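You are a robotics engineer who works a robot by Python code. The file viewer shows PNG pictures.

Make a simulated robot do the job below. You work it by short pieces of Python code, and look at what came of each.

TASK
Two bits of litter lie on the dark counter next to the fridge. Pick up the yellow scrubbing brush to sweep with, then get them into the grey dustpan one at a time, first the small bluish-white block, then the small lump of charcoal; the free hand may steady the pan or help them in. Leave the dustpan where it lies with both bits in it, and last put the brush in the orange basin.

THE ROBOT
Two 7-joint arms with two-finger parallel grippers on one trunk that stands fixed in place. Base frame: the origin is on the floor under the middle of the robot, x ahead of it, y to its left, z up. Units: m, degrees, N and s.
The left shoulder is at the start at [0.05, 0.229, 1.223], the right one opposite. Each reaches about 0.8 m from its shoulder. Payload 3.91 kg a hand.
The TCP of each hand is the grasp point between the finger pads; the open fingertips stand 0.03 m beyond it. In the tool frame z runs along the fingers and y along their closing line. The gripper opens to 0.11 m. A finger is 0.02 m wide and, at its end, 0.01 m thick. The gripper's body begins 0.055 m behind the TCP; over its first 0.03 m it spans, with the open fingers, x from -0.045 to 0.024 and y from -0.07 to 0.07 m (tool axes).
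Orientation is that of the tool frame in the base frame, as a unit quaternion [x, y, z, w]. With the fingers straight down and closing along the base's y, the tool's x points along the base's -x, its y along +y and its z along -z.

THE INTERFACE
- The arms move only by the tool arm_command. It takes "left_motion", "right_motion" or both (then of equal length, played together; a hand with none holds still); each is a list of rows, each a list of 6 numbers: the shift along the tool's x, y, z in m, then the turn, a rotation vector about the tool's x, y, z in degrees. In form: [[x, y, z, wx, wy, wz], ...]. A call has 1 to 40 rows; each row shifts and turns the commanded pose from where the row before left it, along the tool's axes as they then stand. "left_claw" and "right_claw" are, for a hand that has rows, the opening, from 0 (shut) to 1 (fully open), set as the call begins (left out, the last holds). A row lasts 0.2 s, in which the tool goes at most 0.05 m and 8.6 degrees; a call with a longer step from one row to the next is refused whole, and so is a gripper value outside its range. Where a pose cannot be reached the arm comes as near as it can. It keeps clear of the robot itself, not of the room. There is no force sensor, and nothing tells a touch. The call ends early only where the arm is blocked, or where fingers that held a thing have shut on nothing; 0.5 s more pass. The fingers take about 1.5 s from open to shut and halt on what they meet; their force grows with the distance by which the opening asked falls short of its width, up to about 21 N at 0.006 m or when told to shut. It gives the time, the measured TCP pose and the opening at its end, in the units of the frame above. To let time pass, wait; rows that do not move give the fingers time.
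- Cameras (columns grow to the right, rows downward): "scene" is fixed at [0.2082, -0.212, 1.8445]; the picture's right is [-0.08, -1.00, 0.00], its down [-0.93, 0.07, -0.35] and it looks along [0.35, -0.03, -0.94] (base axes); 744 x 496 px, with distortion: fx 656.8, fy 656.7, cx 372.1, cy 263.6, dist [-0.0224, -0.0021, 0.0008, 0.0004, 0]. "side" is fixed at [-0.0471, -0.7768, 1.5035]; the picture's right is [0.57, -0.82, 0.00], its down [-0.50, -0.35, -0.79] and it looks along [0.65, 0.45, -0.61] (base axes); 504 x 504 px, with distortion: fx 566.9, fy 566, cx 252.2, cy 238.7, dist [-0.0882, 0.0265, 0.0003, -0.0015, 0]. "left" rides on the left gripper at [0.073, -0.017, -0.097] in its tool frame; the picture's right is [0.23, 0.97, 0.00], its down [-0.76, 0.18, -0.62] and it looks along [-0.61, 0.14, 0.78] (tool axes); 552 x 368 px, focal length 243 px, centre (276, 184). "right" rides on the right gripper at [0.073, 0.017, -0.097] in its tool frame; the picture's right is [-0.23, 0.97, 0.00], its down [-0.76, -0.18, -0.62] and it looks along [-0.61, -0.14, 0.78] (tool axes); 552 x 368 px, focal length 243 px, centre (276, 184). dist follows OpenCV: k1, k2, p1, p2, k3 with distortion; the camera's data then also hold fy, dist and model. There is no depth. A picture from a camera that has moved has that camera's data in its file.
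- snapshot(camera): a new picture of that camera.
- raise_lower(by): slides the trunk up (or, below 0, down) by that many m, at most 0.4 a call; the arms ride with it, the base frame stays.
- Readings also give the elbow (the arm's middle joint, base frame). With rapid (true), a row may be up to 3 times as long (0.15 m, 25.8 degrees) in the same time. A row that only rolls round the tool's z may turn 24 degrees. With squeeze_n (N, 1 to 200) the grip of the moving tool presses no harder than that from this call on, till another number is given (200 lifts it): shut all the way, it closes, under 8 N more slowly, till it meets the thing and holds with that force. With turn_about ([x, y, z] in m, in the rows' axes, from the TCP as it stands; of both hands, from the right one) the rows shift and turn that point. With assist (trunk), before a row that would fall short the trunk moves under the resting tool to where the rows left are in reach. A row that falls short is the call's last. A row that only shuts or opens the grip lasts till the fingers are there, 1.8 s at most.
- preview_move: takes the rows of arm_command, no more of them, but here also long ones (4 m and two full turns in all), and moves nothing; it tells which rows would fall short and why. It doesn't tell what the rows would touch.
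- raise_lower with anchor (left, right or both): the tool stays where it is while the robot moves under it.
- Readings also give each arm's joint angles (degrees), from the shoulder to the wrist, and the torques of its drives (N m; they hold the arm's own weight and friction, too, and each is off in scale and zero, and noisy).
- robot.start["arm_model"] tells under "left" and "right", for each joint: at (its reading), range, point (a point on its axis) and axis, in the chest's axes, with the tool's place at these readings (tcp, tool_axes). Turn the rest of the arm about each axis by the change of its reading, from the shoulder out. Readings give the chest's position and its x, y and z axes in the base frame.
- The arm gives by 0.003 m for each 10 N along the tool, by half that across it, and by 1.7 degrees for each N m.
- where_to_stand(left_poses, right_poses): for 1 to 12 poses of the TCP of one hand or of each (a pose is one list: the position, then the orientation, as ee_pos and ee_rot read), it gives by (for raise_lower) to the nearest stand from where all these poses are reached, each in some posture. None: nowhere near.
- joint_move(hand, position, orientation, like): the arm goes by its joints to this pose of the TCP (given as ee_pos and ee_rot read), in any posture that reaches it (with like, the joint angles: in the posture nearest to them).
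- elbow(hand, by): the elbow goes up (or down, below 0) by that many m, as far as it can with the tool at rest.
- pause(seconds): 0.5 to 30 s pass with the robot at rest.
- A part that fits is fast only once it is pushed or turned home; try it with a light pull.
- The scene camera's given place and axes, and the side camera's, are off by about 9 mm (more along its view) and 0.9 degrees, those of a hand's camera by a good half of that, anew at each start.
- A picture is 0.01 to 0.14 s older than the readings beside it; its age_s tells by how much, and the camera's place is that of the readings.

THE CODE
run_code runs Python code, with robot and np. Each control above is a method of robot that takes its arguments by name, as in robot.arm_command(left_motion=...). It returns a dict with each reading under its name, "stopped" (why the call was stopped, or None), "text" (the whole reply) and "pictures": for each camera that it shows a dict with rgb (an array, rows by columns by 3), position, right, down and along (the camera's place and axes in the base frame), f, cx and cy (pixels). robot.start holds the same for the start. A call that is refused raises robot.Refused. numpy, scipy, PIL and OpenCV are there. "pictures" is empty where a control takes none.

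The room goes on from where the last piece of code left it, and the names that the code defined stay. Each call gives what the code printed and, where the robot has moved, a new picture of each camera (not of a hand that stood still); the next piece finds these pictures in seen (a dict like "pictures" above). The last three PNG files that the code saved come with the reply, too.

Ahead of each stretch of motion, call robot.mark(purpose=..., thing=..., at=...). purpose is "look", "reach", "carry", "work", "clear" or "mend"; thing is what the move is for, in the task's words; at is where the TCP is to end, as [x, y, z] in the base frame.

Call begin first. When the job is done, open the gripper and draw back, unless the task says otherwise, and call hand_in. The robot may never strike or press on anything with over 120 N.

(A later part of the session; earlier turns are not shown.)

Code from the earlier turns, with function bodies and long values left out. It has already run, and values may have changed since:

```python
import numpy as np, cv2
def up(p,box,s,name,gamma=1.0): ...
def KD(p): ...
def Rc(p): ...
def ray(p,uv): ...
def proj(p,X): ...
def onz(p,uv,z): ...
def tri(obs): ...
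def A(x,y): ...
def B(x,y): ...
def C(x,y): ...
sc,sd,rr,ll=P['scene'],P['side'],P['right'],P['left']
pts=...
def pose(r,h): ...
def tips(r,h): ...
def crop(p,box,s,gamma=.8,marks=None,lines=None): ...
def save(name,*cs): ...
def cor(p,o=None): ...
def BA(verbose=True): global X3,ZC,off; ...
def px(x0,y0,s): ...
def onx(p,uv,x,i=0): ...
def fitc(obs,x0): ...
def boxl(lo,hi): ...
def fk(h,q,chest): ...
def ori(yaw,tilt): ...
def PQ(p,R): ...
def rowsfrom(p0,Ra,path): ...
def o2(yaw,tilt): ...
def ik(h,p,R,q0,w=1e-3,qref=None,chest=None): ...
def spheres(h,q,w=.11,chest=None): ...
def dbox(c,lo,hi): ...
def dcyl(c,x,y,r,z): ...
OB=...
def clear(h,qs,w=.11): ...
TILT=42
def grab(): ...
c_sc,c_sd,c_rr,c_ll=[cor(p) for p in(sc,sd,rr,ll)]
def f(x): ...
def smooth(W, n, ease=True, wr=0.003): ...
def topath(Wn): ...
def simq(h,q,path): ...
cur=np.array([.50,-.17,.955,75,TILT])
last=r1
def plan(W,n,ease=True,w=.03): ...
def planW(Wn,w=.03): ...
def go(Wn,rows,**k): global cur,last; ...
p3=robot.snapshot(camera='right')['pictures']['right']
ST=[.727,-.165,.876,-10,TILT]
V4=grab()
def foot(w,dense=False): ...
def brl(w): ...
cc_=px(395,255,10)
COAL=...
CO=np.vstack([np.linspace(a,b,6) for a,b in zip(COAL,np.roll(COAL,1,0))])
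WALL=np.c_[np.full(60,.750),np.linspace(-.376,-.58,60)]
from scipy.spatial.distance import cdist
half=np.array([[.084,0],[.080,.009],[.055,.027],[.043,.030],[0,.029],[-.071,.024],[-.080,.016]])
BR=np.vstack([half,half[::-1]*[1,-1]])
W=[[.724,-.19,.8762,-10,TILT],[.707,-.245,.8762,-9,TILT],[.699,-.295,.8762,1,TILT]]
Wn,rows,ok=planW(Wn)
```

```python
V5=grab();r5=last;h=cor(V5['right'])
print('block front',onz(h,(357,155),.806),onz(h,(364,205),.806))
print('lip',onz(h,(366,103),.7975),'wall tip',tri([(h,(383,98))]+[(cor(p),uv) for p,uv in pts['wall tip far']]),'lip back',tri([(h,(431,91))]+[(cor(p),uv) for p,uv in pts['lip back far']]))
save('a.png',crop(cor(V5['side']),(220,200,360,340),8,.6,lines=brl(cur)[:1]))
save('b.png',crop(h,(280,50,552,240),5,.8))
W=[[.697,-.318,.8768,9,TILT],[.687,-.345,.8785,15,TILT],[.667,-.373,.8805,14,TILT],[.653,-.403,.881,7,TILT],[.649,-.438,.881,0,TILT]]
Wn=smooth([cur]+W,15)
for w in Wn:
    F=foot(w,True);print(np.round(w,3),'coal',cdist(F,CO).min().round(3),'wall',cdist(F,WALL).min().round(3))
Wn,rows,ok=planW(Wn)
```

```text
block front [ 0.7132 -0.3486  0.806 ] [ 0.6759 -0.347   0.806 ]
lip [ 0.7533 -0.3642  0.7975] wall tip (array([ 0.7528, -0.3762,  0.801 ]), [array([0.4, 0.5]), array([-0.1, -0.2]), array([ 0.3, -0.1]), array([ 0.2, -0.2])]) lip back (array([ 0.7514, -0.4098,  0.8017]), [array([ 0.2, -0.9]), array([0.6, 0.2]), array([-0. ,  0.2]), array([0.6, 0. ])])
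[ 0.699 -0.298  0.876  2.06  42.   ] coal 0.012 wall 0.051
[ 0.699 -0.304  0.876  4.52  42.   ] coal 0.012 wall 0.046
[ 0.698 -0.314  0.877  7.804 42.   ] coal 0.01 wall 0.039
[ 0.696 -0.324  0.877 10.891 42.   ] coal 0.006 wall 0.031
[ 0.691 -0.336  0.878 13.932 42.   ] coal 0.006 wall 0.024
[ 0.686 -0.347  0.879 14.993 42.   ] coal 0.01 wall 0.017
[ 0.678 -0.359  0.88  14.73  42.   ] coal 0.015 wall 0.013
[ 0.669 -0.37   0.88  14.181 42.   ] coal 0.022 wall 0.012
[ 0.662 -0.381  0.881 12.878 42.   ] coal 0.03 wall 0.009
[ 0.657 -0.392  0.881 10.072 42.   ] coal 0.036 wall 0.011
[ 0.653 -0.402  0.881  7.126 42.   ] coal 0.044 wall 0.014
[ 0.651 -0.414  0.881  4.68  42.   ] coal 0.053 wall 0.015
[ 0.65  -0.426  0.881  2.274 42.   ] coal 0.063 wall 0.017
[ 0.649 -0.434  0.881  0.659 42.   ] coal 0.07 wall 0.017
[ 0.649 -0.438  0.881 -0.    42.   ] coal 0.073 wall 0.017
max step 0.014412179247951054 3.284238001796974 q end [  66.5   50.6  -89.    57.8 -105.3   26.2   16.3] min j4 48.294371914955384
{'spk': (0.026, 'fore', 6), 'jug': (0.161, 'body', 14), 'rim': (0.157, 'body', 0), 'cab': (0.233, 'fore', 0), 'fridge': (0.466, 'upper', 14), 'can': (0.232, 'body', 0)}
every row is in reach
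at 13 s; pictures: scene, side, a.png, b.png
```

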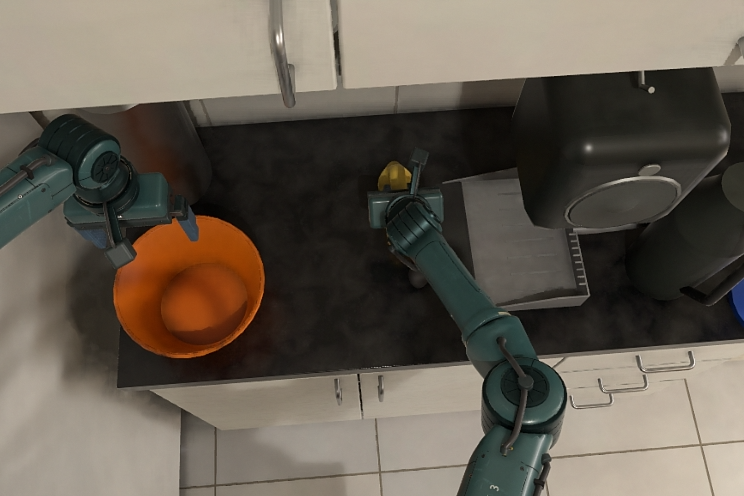

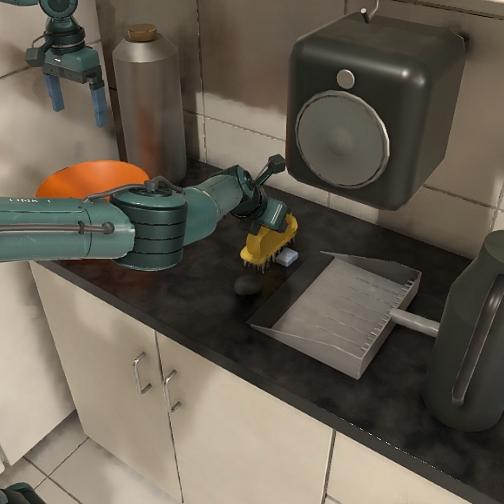

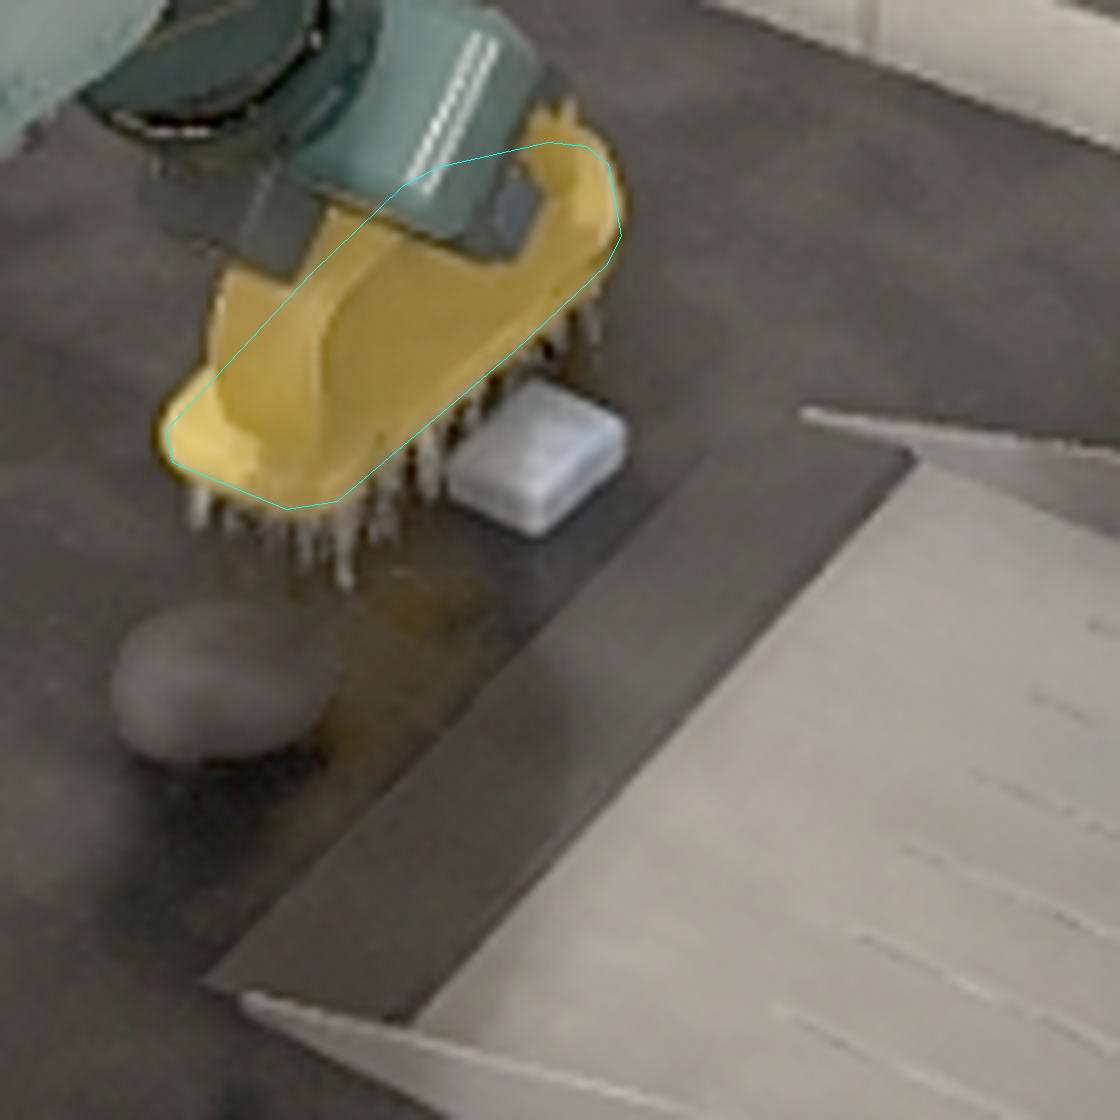

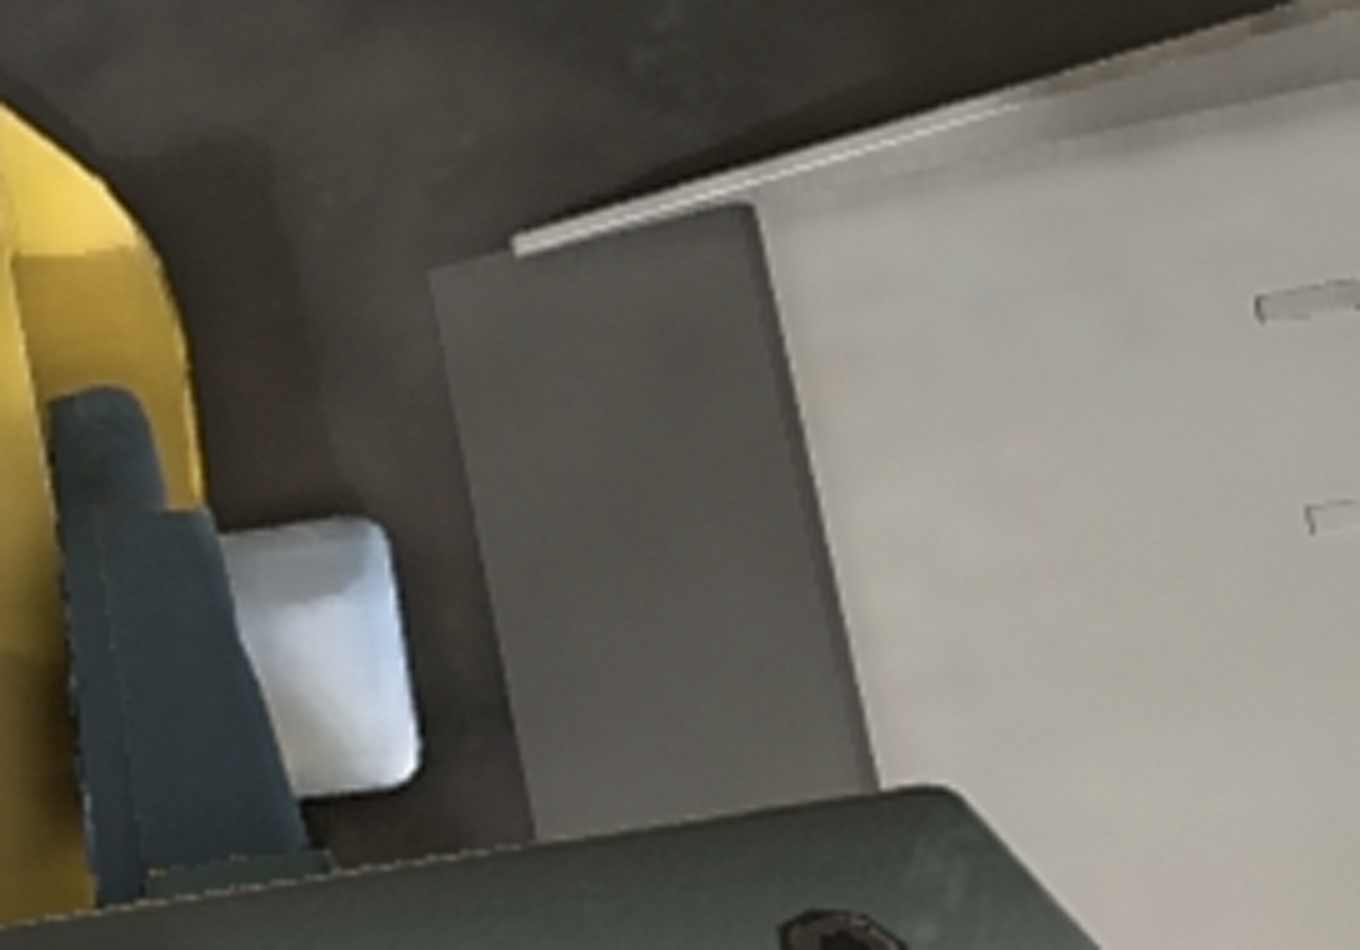

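```python
def panshift(pic):
    g=lambda im:cv2.resize(cv2.cvtColor(np.array(im),cv2.COLOR_RGB2GRAY),None,fx=3,fy=3,interpolation=cv2.INTER_CUBIC)
    T=g(sd['rgb'][340:385,335:385]);I=g(pic['rgb'][320:405,315:405])
    m=cv2.matchTemplate(I,T,cv2.TM_CCOEFF_NORMED);_,v,_,l=cv2.minMaxLoc(m);return np.array(l)/3-20,v
Wn,rows,ok=plan([[.698,-.316,.8768,8.5,TILT],[.693,-.335,.8778,14,TILT]],5)
if ok:
    go(Wn,rows)
    d,v=panshift(robot.snapshot(camera='side')['pictures']['side']);print('pan shift px',d,v)
    if np.linalg.norm(d)<1.5 and v>.8:
        Wn,rows,ok=plan([[.680,-.357,.8800,15,TILT],[.666,-.375,.8813,13.5,TILT],[.653,-.403,.8815,7,TILT],[.650,-.445,.8812,0,TILT]],11)
        if ok:
            go(Wn,rows)
            print(panshift(robot.snapshot(camera='side')['pictures']['side']))
```

```text
max step 0.013752480071957547 4.451653981941283 q end [ 67.2  37.2 -86.4  47.5 -92.4  28.3  -6. ] min j4 47.531965378745475
{'spk': (0.033, 'fore', 4), 'jug': (0.243, 'body', 4), 'rim': (0.158, 'body', 0), 'cab': (0.233, 'fore', 0), 'fridge': (0.466, 'upper', 4), 'can': (0.234, 'body', 0)}
every row is in reach
stopped None t 14.4 pos [ 0.6933 -0.3348  0.8768] err [ 0.0003  0.0002 -0.001 ] [ 0.1795 -0.0364 -0.0217] w 0.0255
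q [67.8, 37.0, -88.4, 47.1, -90.1, 27.4, -6.6] tq [10.8, 3.01, 6.92, 0.08, -0.19, -0.76, 0.03] elbow [0.2918, -0.3989, 1.1259] chest [-0.001, 0.0014, 1.2236]
pan shift px [16.6667  5.3333] 0.8508344292640686
at 14 s; pictures: scene, right, side
```

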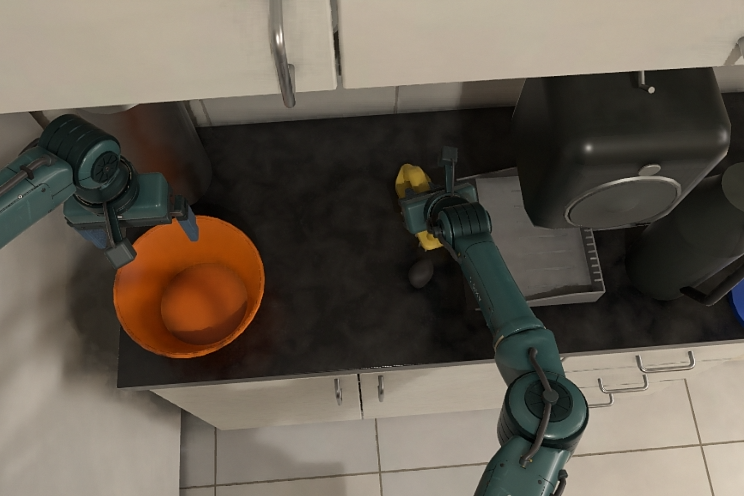

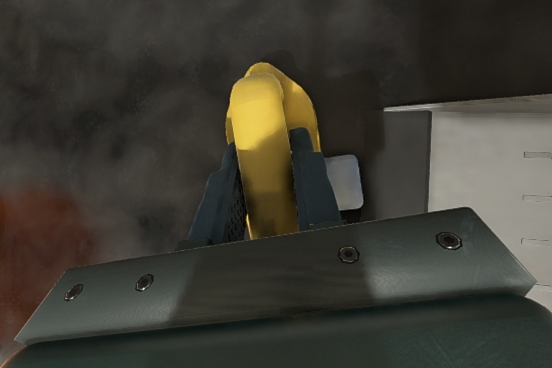

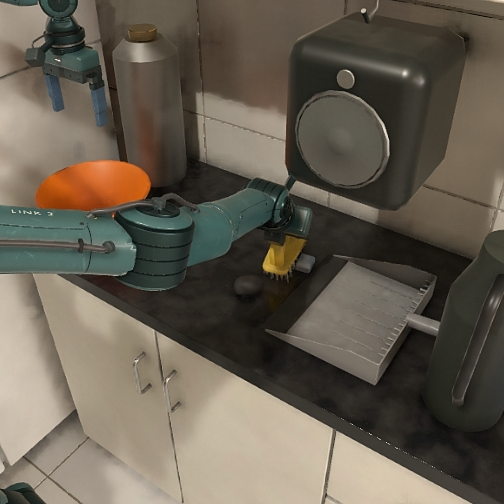

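```python
V6=grab();r6=last;h=cor(V6['right'])
save('a.png',crop(cor(V6['side']),(230,220,450,400),6,.6))
save('b.png',crop(h,(300,80,470,235),8,.5))
save('c.png',crop(cor(V6['scene']),(390,140,700,330),4,.6))
print('wall tip',onz(h,(385,109),.801),'lip back',onz(h,(430,111),.8017),onz(h,(428,210),.8017))
```

```text
wall tip [ 0.7566 -0.4057  0.801 ] lip back [ 0.7553 -0.4372  0.8017] [ 0.6821 -0.4388  0.8017]
at 14 s; pictures: a.png, b.png, c.png
```

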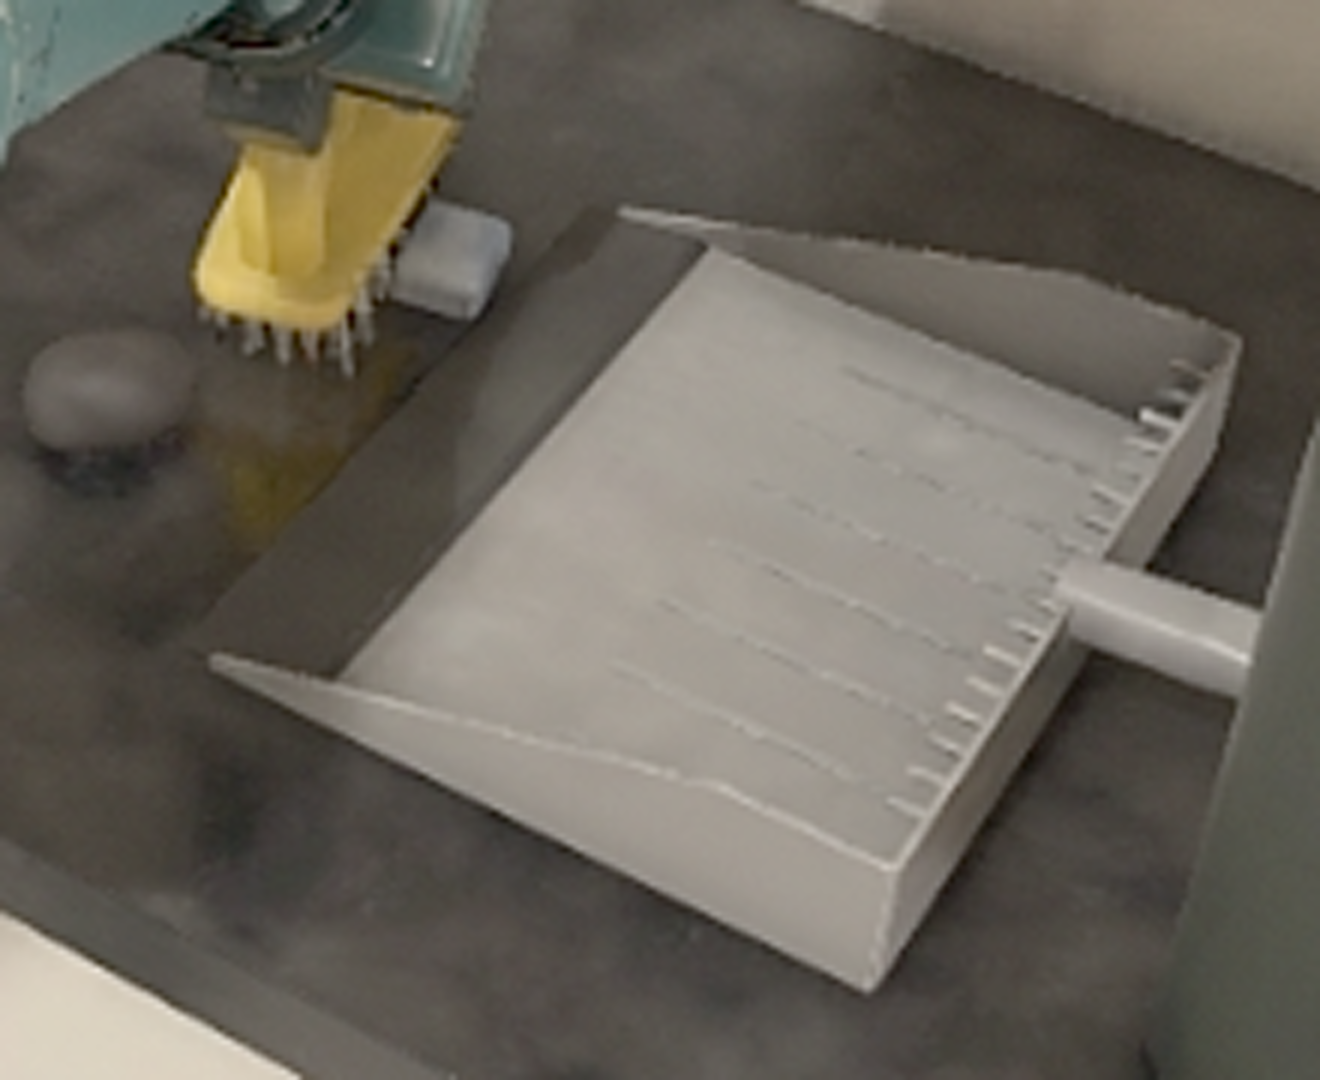

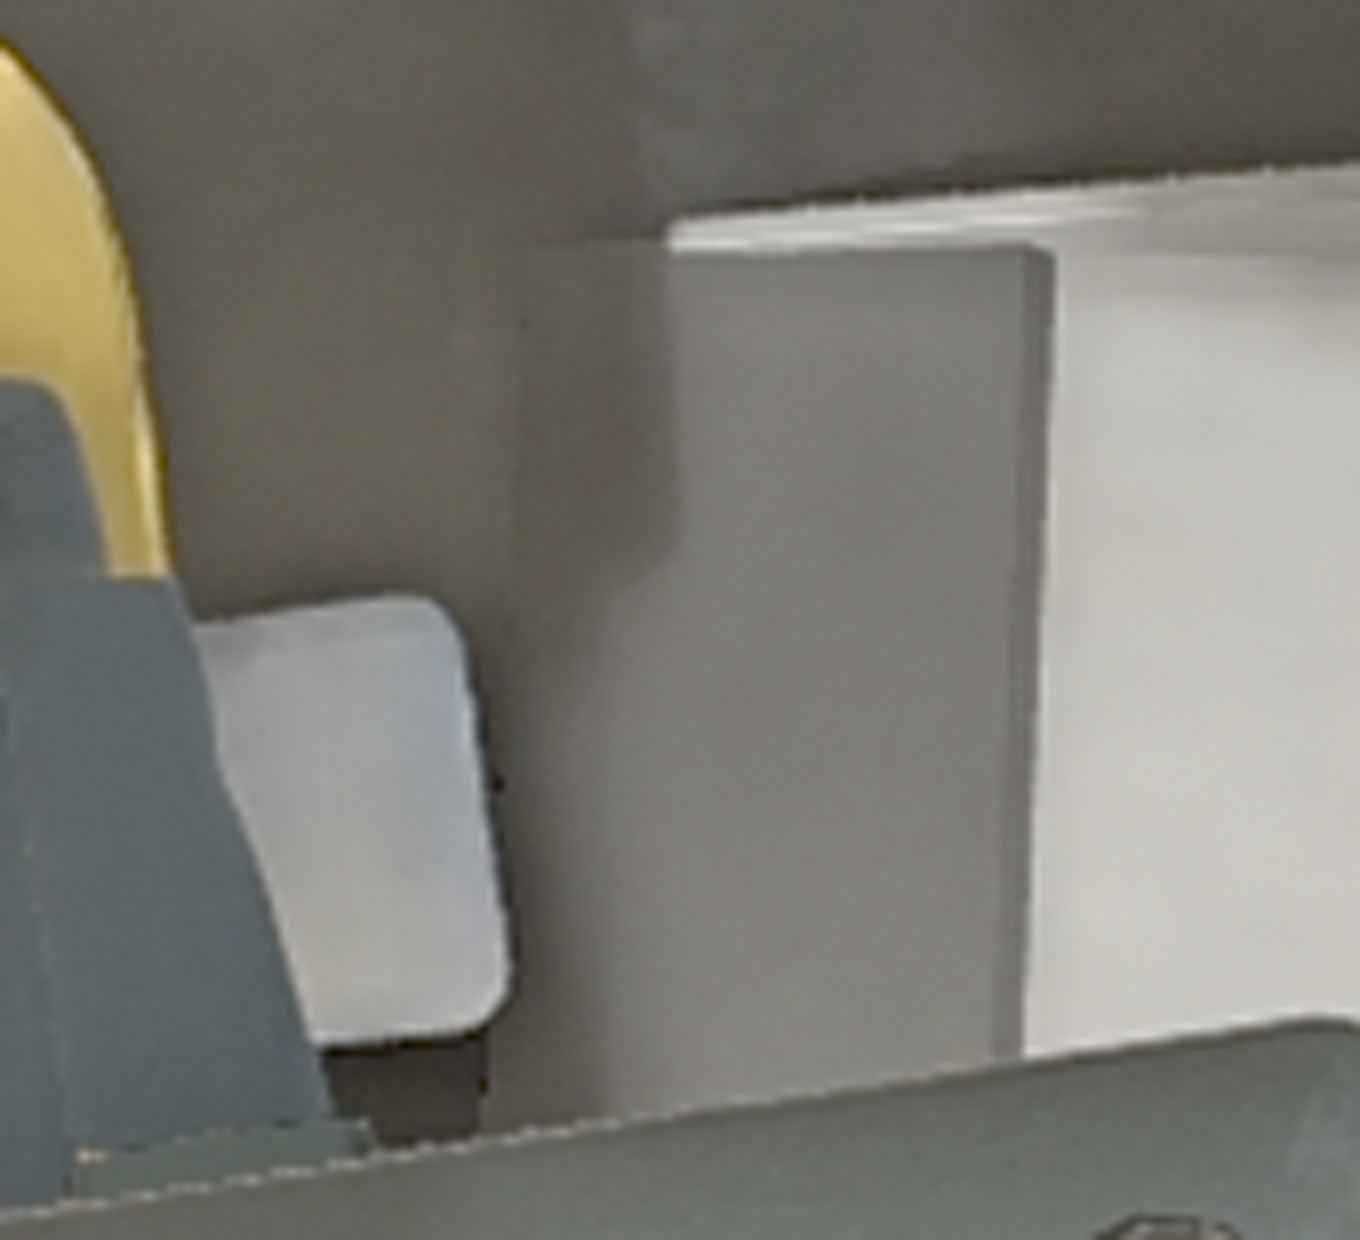

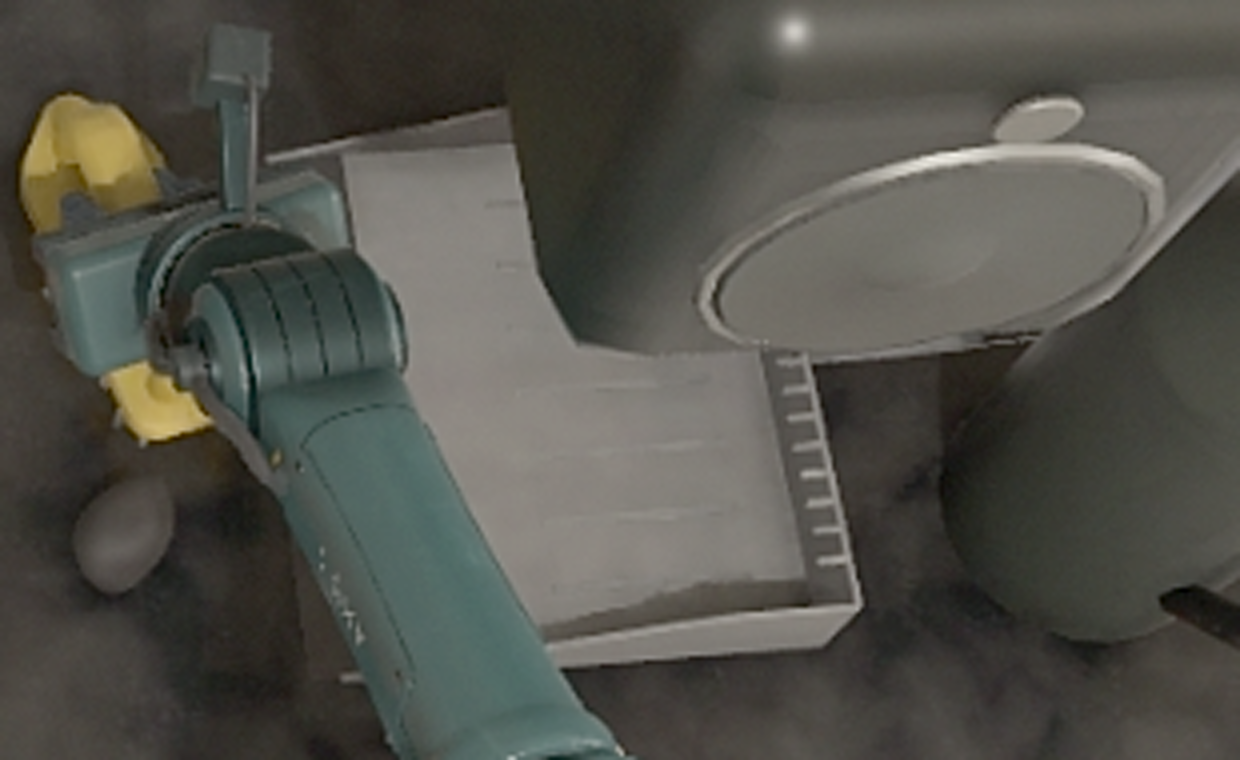

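```python
hb=px(300,80,8);sb=px(230,220,6);cb=px(390,140,4)
L1,L2=onz(h,hb(525,248),.7978),onz(h,hb(483,1130),.7978);print('lip edge',L1,L2,np.degrees(np.arctan2(*(L1-L2)[1::-1])))
B1,B2=onz(h,hb(467,650),.807),onz(h,hb(513,970),.807);print('block front',B1,B2,np.degrees(np.arctan2(*(B1-B2)[1::-1])))
print('near tip',tri([(c_sd,sb(211,660)),(c_sc,cb(341,679))]),'far tip',tri([(c_sd,sb(620,211)),(c_sc,cb(266,160))]),'back',tri([(c_sd,sb(893,866)),(c_sc,cb(860,602))]))
print('pan end of handle',onz(c_sc,cb(1035,332),.85))
for yaw,t in((-60,80),(-60,60),(-70,75)):
    R=o2(yaw,t);tip=np.array([.52,-.40,.805]);print(robot.where_to_stand(left_poses=[PQ(tip-R.apply([0,0,.03]),R)])['text'])
```

```text
lip edge [ 0.7564 -0.3918  0.7978] [ 0.67   -0.3922  0.7978] 0.3207874587958636
block front [ 0.7151 -0.3868  0.807 ] [ 0.6857 -0.3924  0.807 ] 10.80308898334406
near tip (array([ 0.5152, -0.4032,  0.7994]), [array([ 0.2, -0.1]), array([-0.1,  0.2])]) far tip (array([ 0.7577, -0.4027,  0.7998]), [array([-0.1,  0.1]), array([ 0.1, -0.1])]) back (array([ 0.5172, -0.6062,  0.8433]), [array([ 0.5, -0.3]), array([-0.3,  0.5])])
pan end of handle [ 0.6264 -0.7009  0.85  ]
by: None
by: None
by: None
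at 14 s; pictures: scene, side
```

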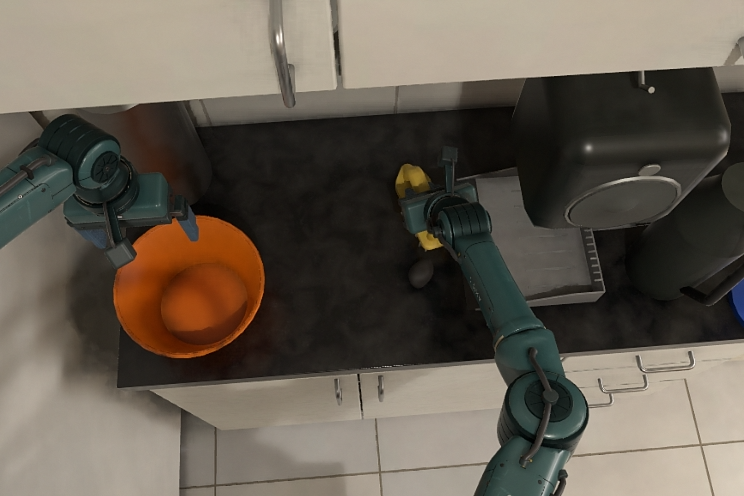

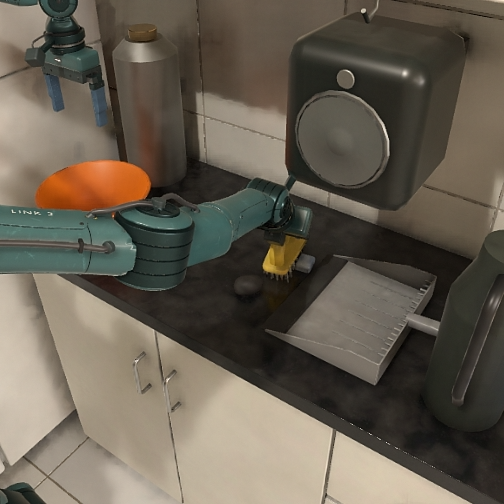

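```python
OB['spk']=lambda c:dbox(c,(.53,-.575,1.13),(.66,-.445,1.29))-.02
z0=.8778
Wn=np.array([[.6965,-.3360,z0,10.5,TILT],[.7015,-.3383,z0+.0008,5.5,TILT],[.7027,-.3420,z0+.0072,4,TILT],[.7027,-.3471,z0+.0143,3.5,TILT],[.7027,-.3536,z0+.0200,3.5,TILT],[.7027,-.3606,z0+.0237,3.5,TILT],[.7027,-.3690,z0+.0245,3.5,TILT]])
Wn,rows,ok=planW(Wn)
if ok:
    robot.mark(purpose='work',thing='sweep the small bluish-white block over the lip of the grey dustpan',at=list(map(float,Wn[-1,:3])))
    go(Wn,rows)
    V7={k:dict(robot.snapshot(camera=k)['pictures'][k],name=k) for k in('side','right')}
    save('a.png',crop(V7['side'],(230,220,450,400),6,.6))
    save('b.png',crop(V7['right'],(280,80,450,235),6,.5))
```

```text
max step 0.00874185335040573 4.999999999999999 q end [  71.9   38.3  -91.7   47.4 -100.4   29.3   12. ] min j4 46.921914556251984
{'spk': (0.023, 'fore', 6), 'jug': (0.225, 'body', 6), 'rim': (0.203, 'body', 1), 'cab': (0.217, 'fore', 6), 'fridge': (0.466, 'upper', 6), 'can': (0.273, 'body', 1)}
every row is in reach
stopped None t 16.2 pos [ 0.7011 -0.37    0.9033] err [-0.0016 -0.001   0.001 ] [-0.2696  0.0073  0.0803] w 0.0255
q [73.7, 38.3, -96.0, 47.6, -97.9, 28.1, 12.5] tq [9.61, 1.7, 6.05, -0.41, -0.26, -0.77, 0.11] elbow [0.2964, -0.4057, 1.1507] chest [0.0009, -0.0007, 1.2232]
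at 16 s; pictures: scene, right, side, a.png, b.png
```

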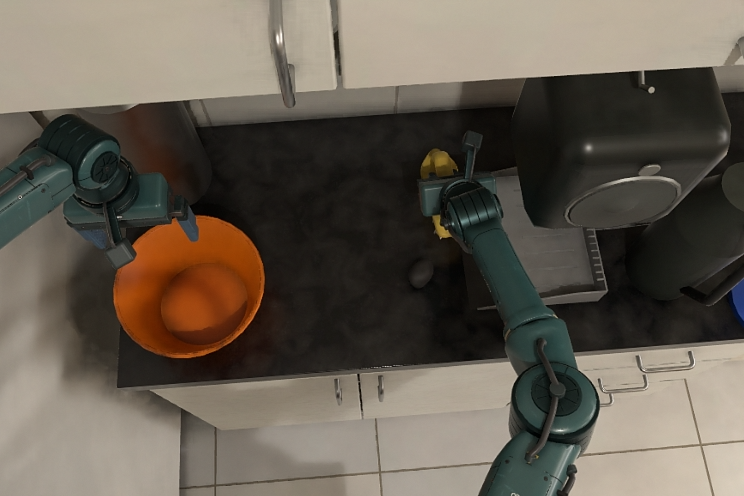

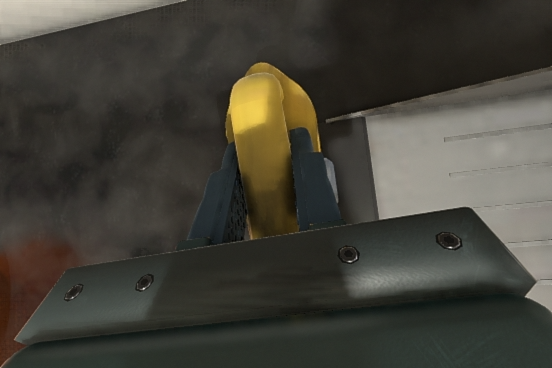

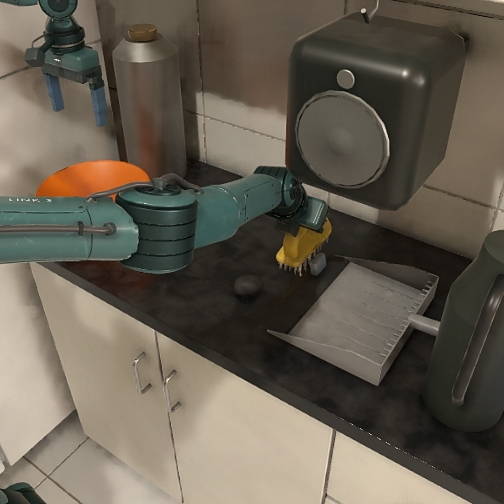

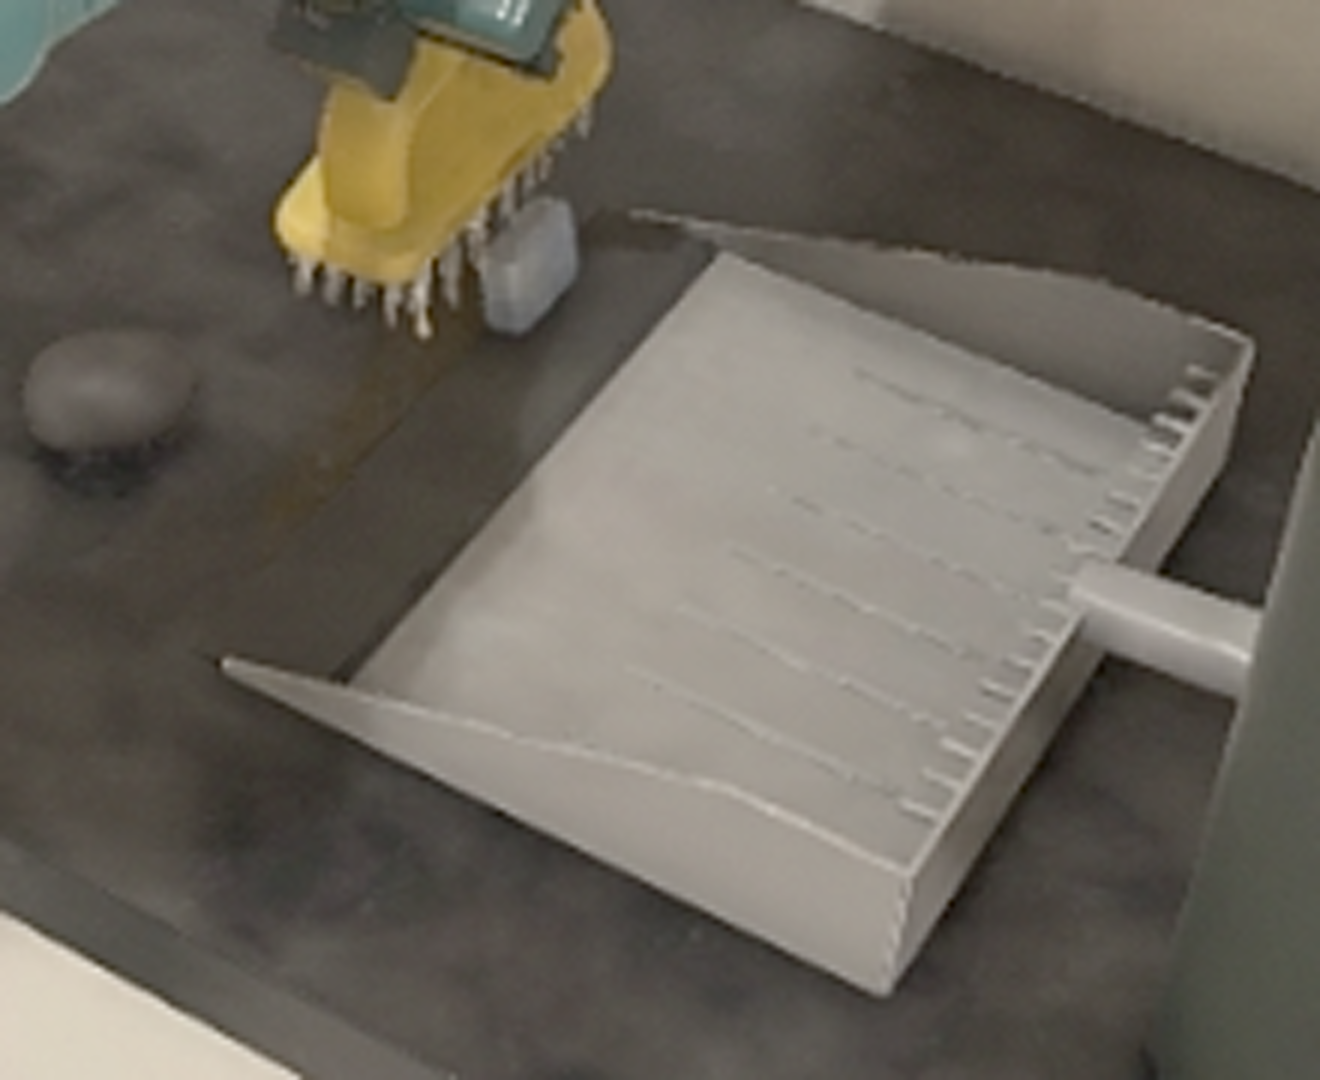

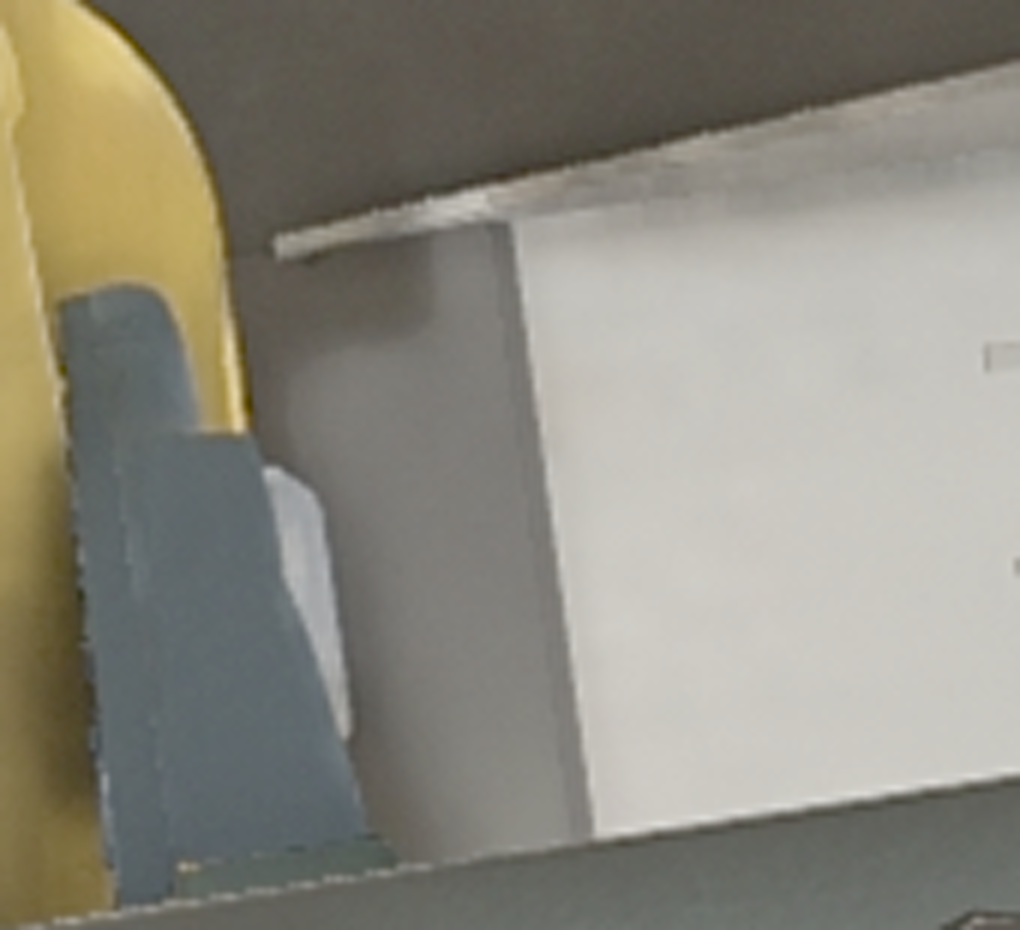

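```python
def snap(k): return dict(robot.snapshot(camera=k)['pictures'][k],name=k)
def panshift(pic,ref):
    g=lambda im:cv2.resize(cv2.cvtColor(np.array(im),cv2.COLOR_RGB2GRAY),None,fx=3,fy=3,interpolation=cv2.INTER_CUBIC)
    T=g(ref['rgb'][350:392,355:402]);I=g(pic['rgb'][330:412,335:422])
    m=cv2.matchTemplate(I,T,cv2.TM_CCOEFF_NORMED);_,v,_,l=cv2.minMaxLoc(m);return np.array(l)/3-20,v
Wn=np.array([[.700,-.3675,.899,3.7,TILT],[.690,-.3655,.890,4.5,TILT],[.679,-.3660,.8815,5,TILT],[.673,-.3700,.8793,5,TILT],[.670,-.379,.8805,4.5,TILT],[.668,-.386,.8817,4,TILT]])
for w in Wn:
    F=foot(w,True);print('coal',cdist(F,CO).min().round(3),'wall',cdist(F,WALL+[.007,-.03]).min().round(3))
Wn,rows,ok=planW(Wn)
if ok:
    robot.mark(purpose='work',thing='sweep the small bluish-white block into the grey dustpan',at=[.660,-.445,.884])
    go(Wn,rows)
    s8=snap('side');d,v=panshift(s8,V7['side']);print('pan shift px',d,v)
    save('a.png',crop(s8,(230,220,450,400),5,.6))
    if np.linalg.norm(d)<1.5 and v>.8:
        Wn,rows,ok=plan([[.663,-.414,.8853,3,TILT],[.660,-.445,.8840,1,TILT]],6)
        if ok:
            go(Wn,rows)
            s9=snap('side');print(panshift(s9,V7['side']));save('b.png',crop(s9,(230,220,450,400),5,.6))
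```

```text
coal 0.026 wall 0.015
coal 0.018 wall 0.021
coal 0.011 wall 0.027
coal 0.014 wall 0.028
coal 0.021 wall 0.023
coal 0.028 wall 0.018
max step 0.013910427743243517 0.8 q end [  71.8   45.2  -97.9   56.9 -103.4   24.5   19. ] min j4 48.33790106480075
{'spk': (0.024, 'fore', 0), 'jug': (0.205, 'body', 5), 'rim': (0.226, 'body', 2), 'cab': (0.217, 'fore', 0), 'fridge': (0.466, 'upper', 5), 'can': (0.3, 'body', 0)}
every row is in reach
stopped None t 17.6 pos [ 0.6704 -0.384   0.8929] err [0.0024 0.002  0.0112] [ 0.053  -0.9621  0.4267] w 0.0262
q [72.3, 45.4, -97.3, 57.3, -103.4, 24.5, 18.5] tq [2.9, 4.91, 0.48, -1.73, -0.06, 1.55, 0.21] elbow [0.271, -0.4358, 1.1496] chest [-0.0014, 0.0011, 1.224]
pan shift px [12.      6.3333] 0.9834932684898376
at 18 s; pictures: scene, right, side, a.png
```

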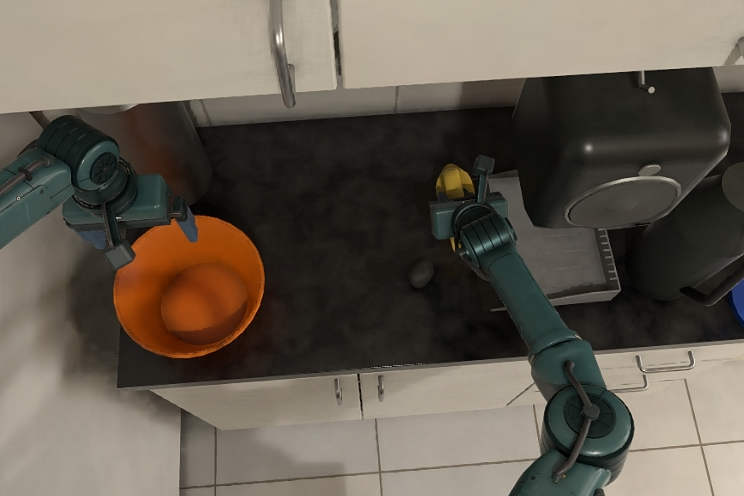

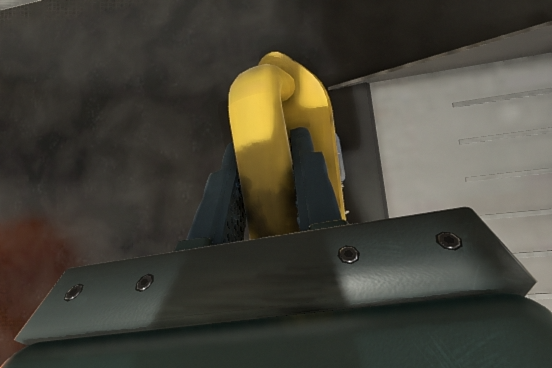

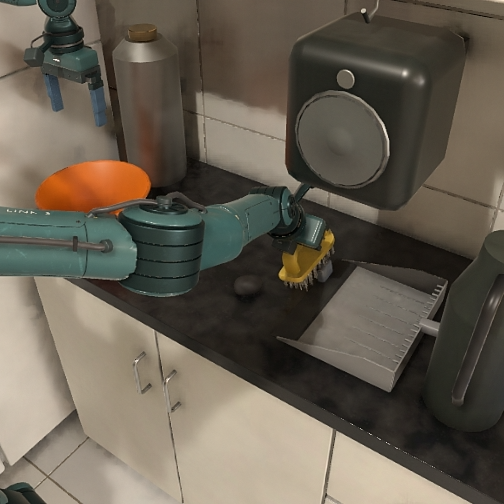

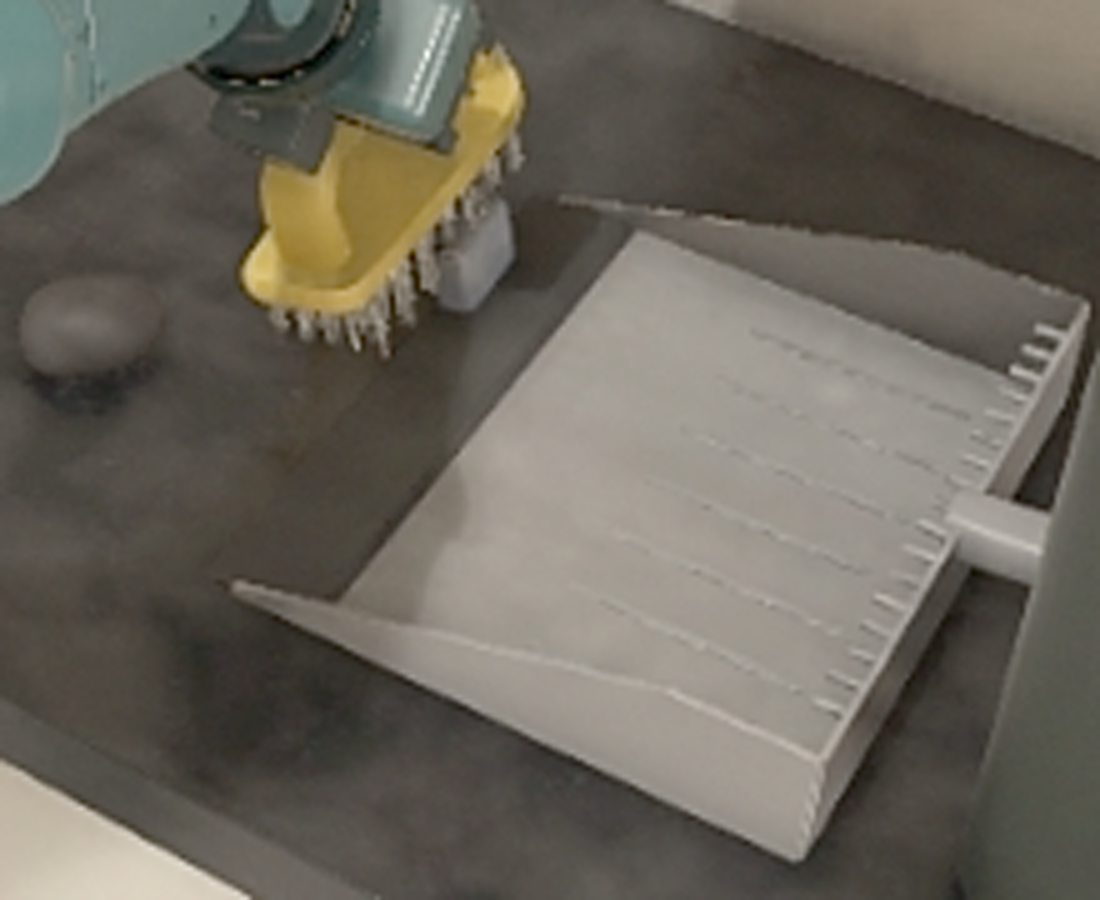

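```python
V8=grab();r8=last
save('a.png',crop(V7['side'],(260,210,360,310),7,.6),crop(V8['side'],(260,210,360,310),7,.6))
save('b.png',crop(V7['right'],(210,30,390,250),4,.6),crop(V8['right'],(210,30,390,250),4,.6))
save('c.png',crop(V8['scene'],(390,140,700,330),4,.6))
```

```text
at 18 s; pictures: a.png, b.png, c.png
```

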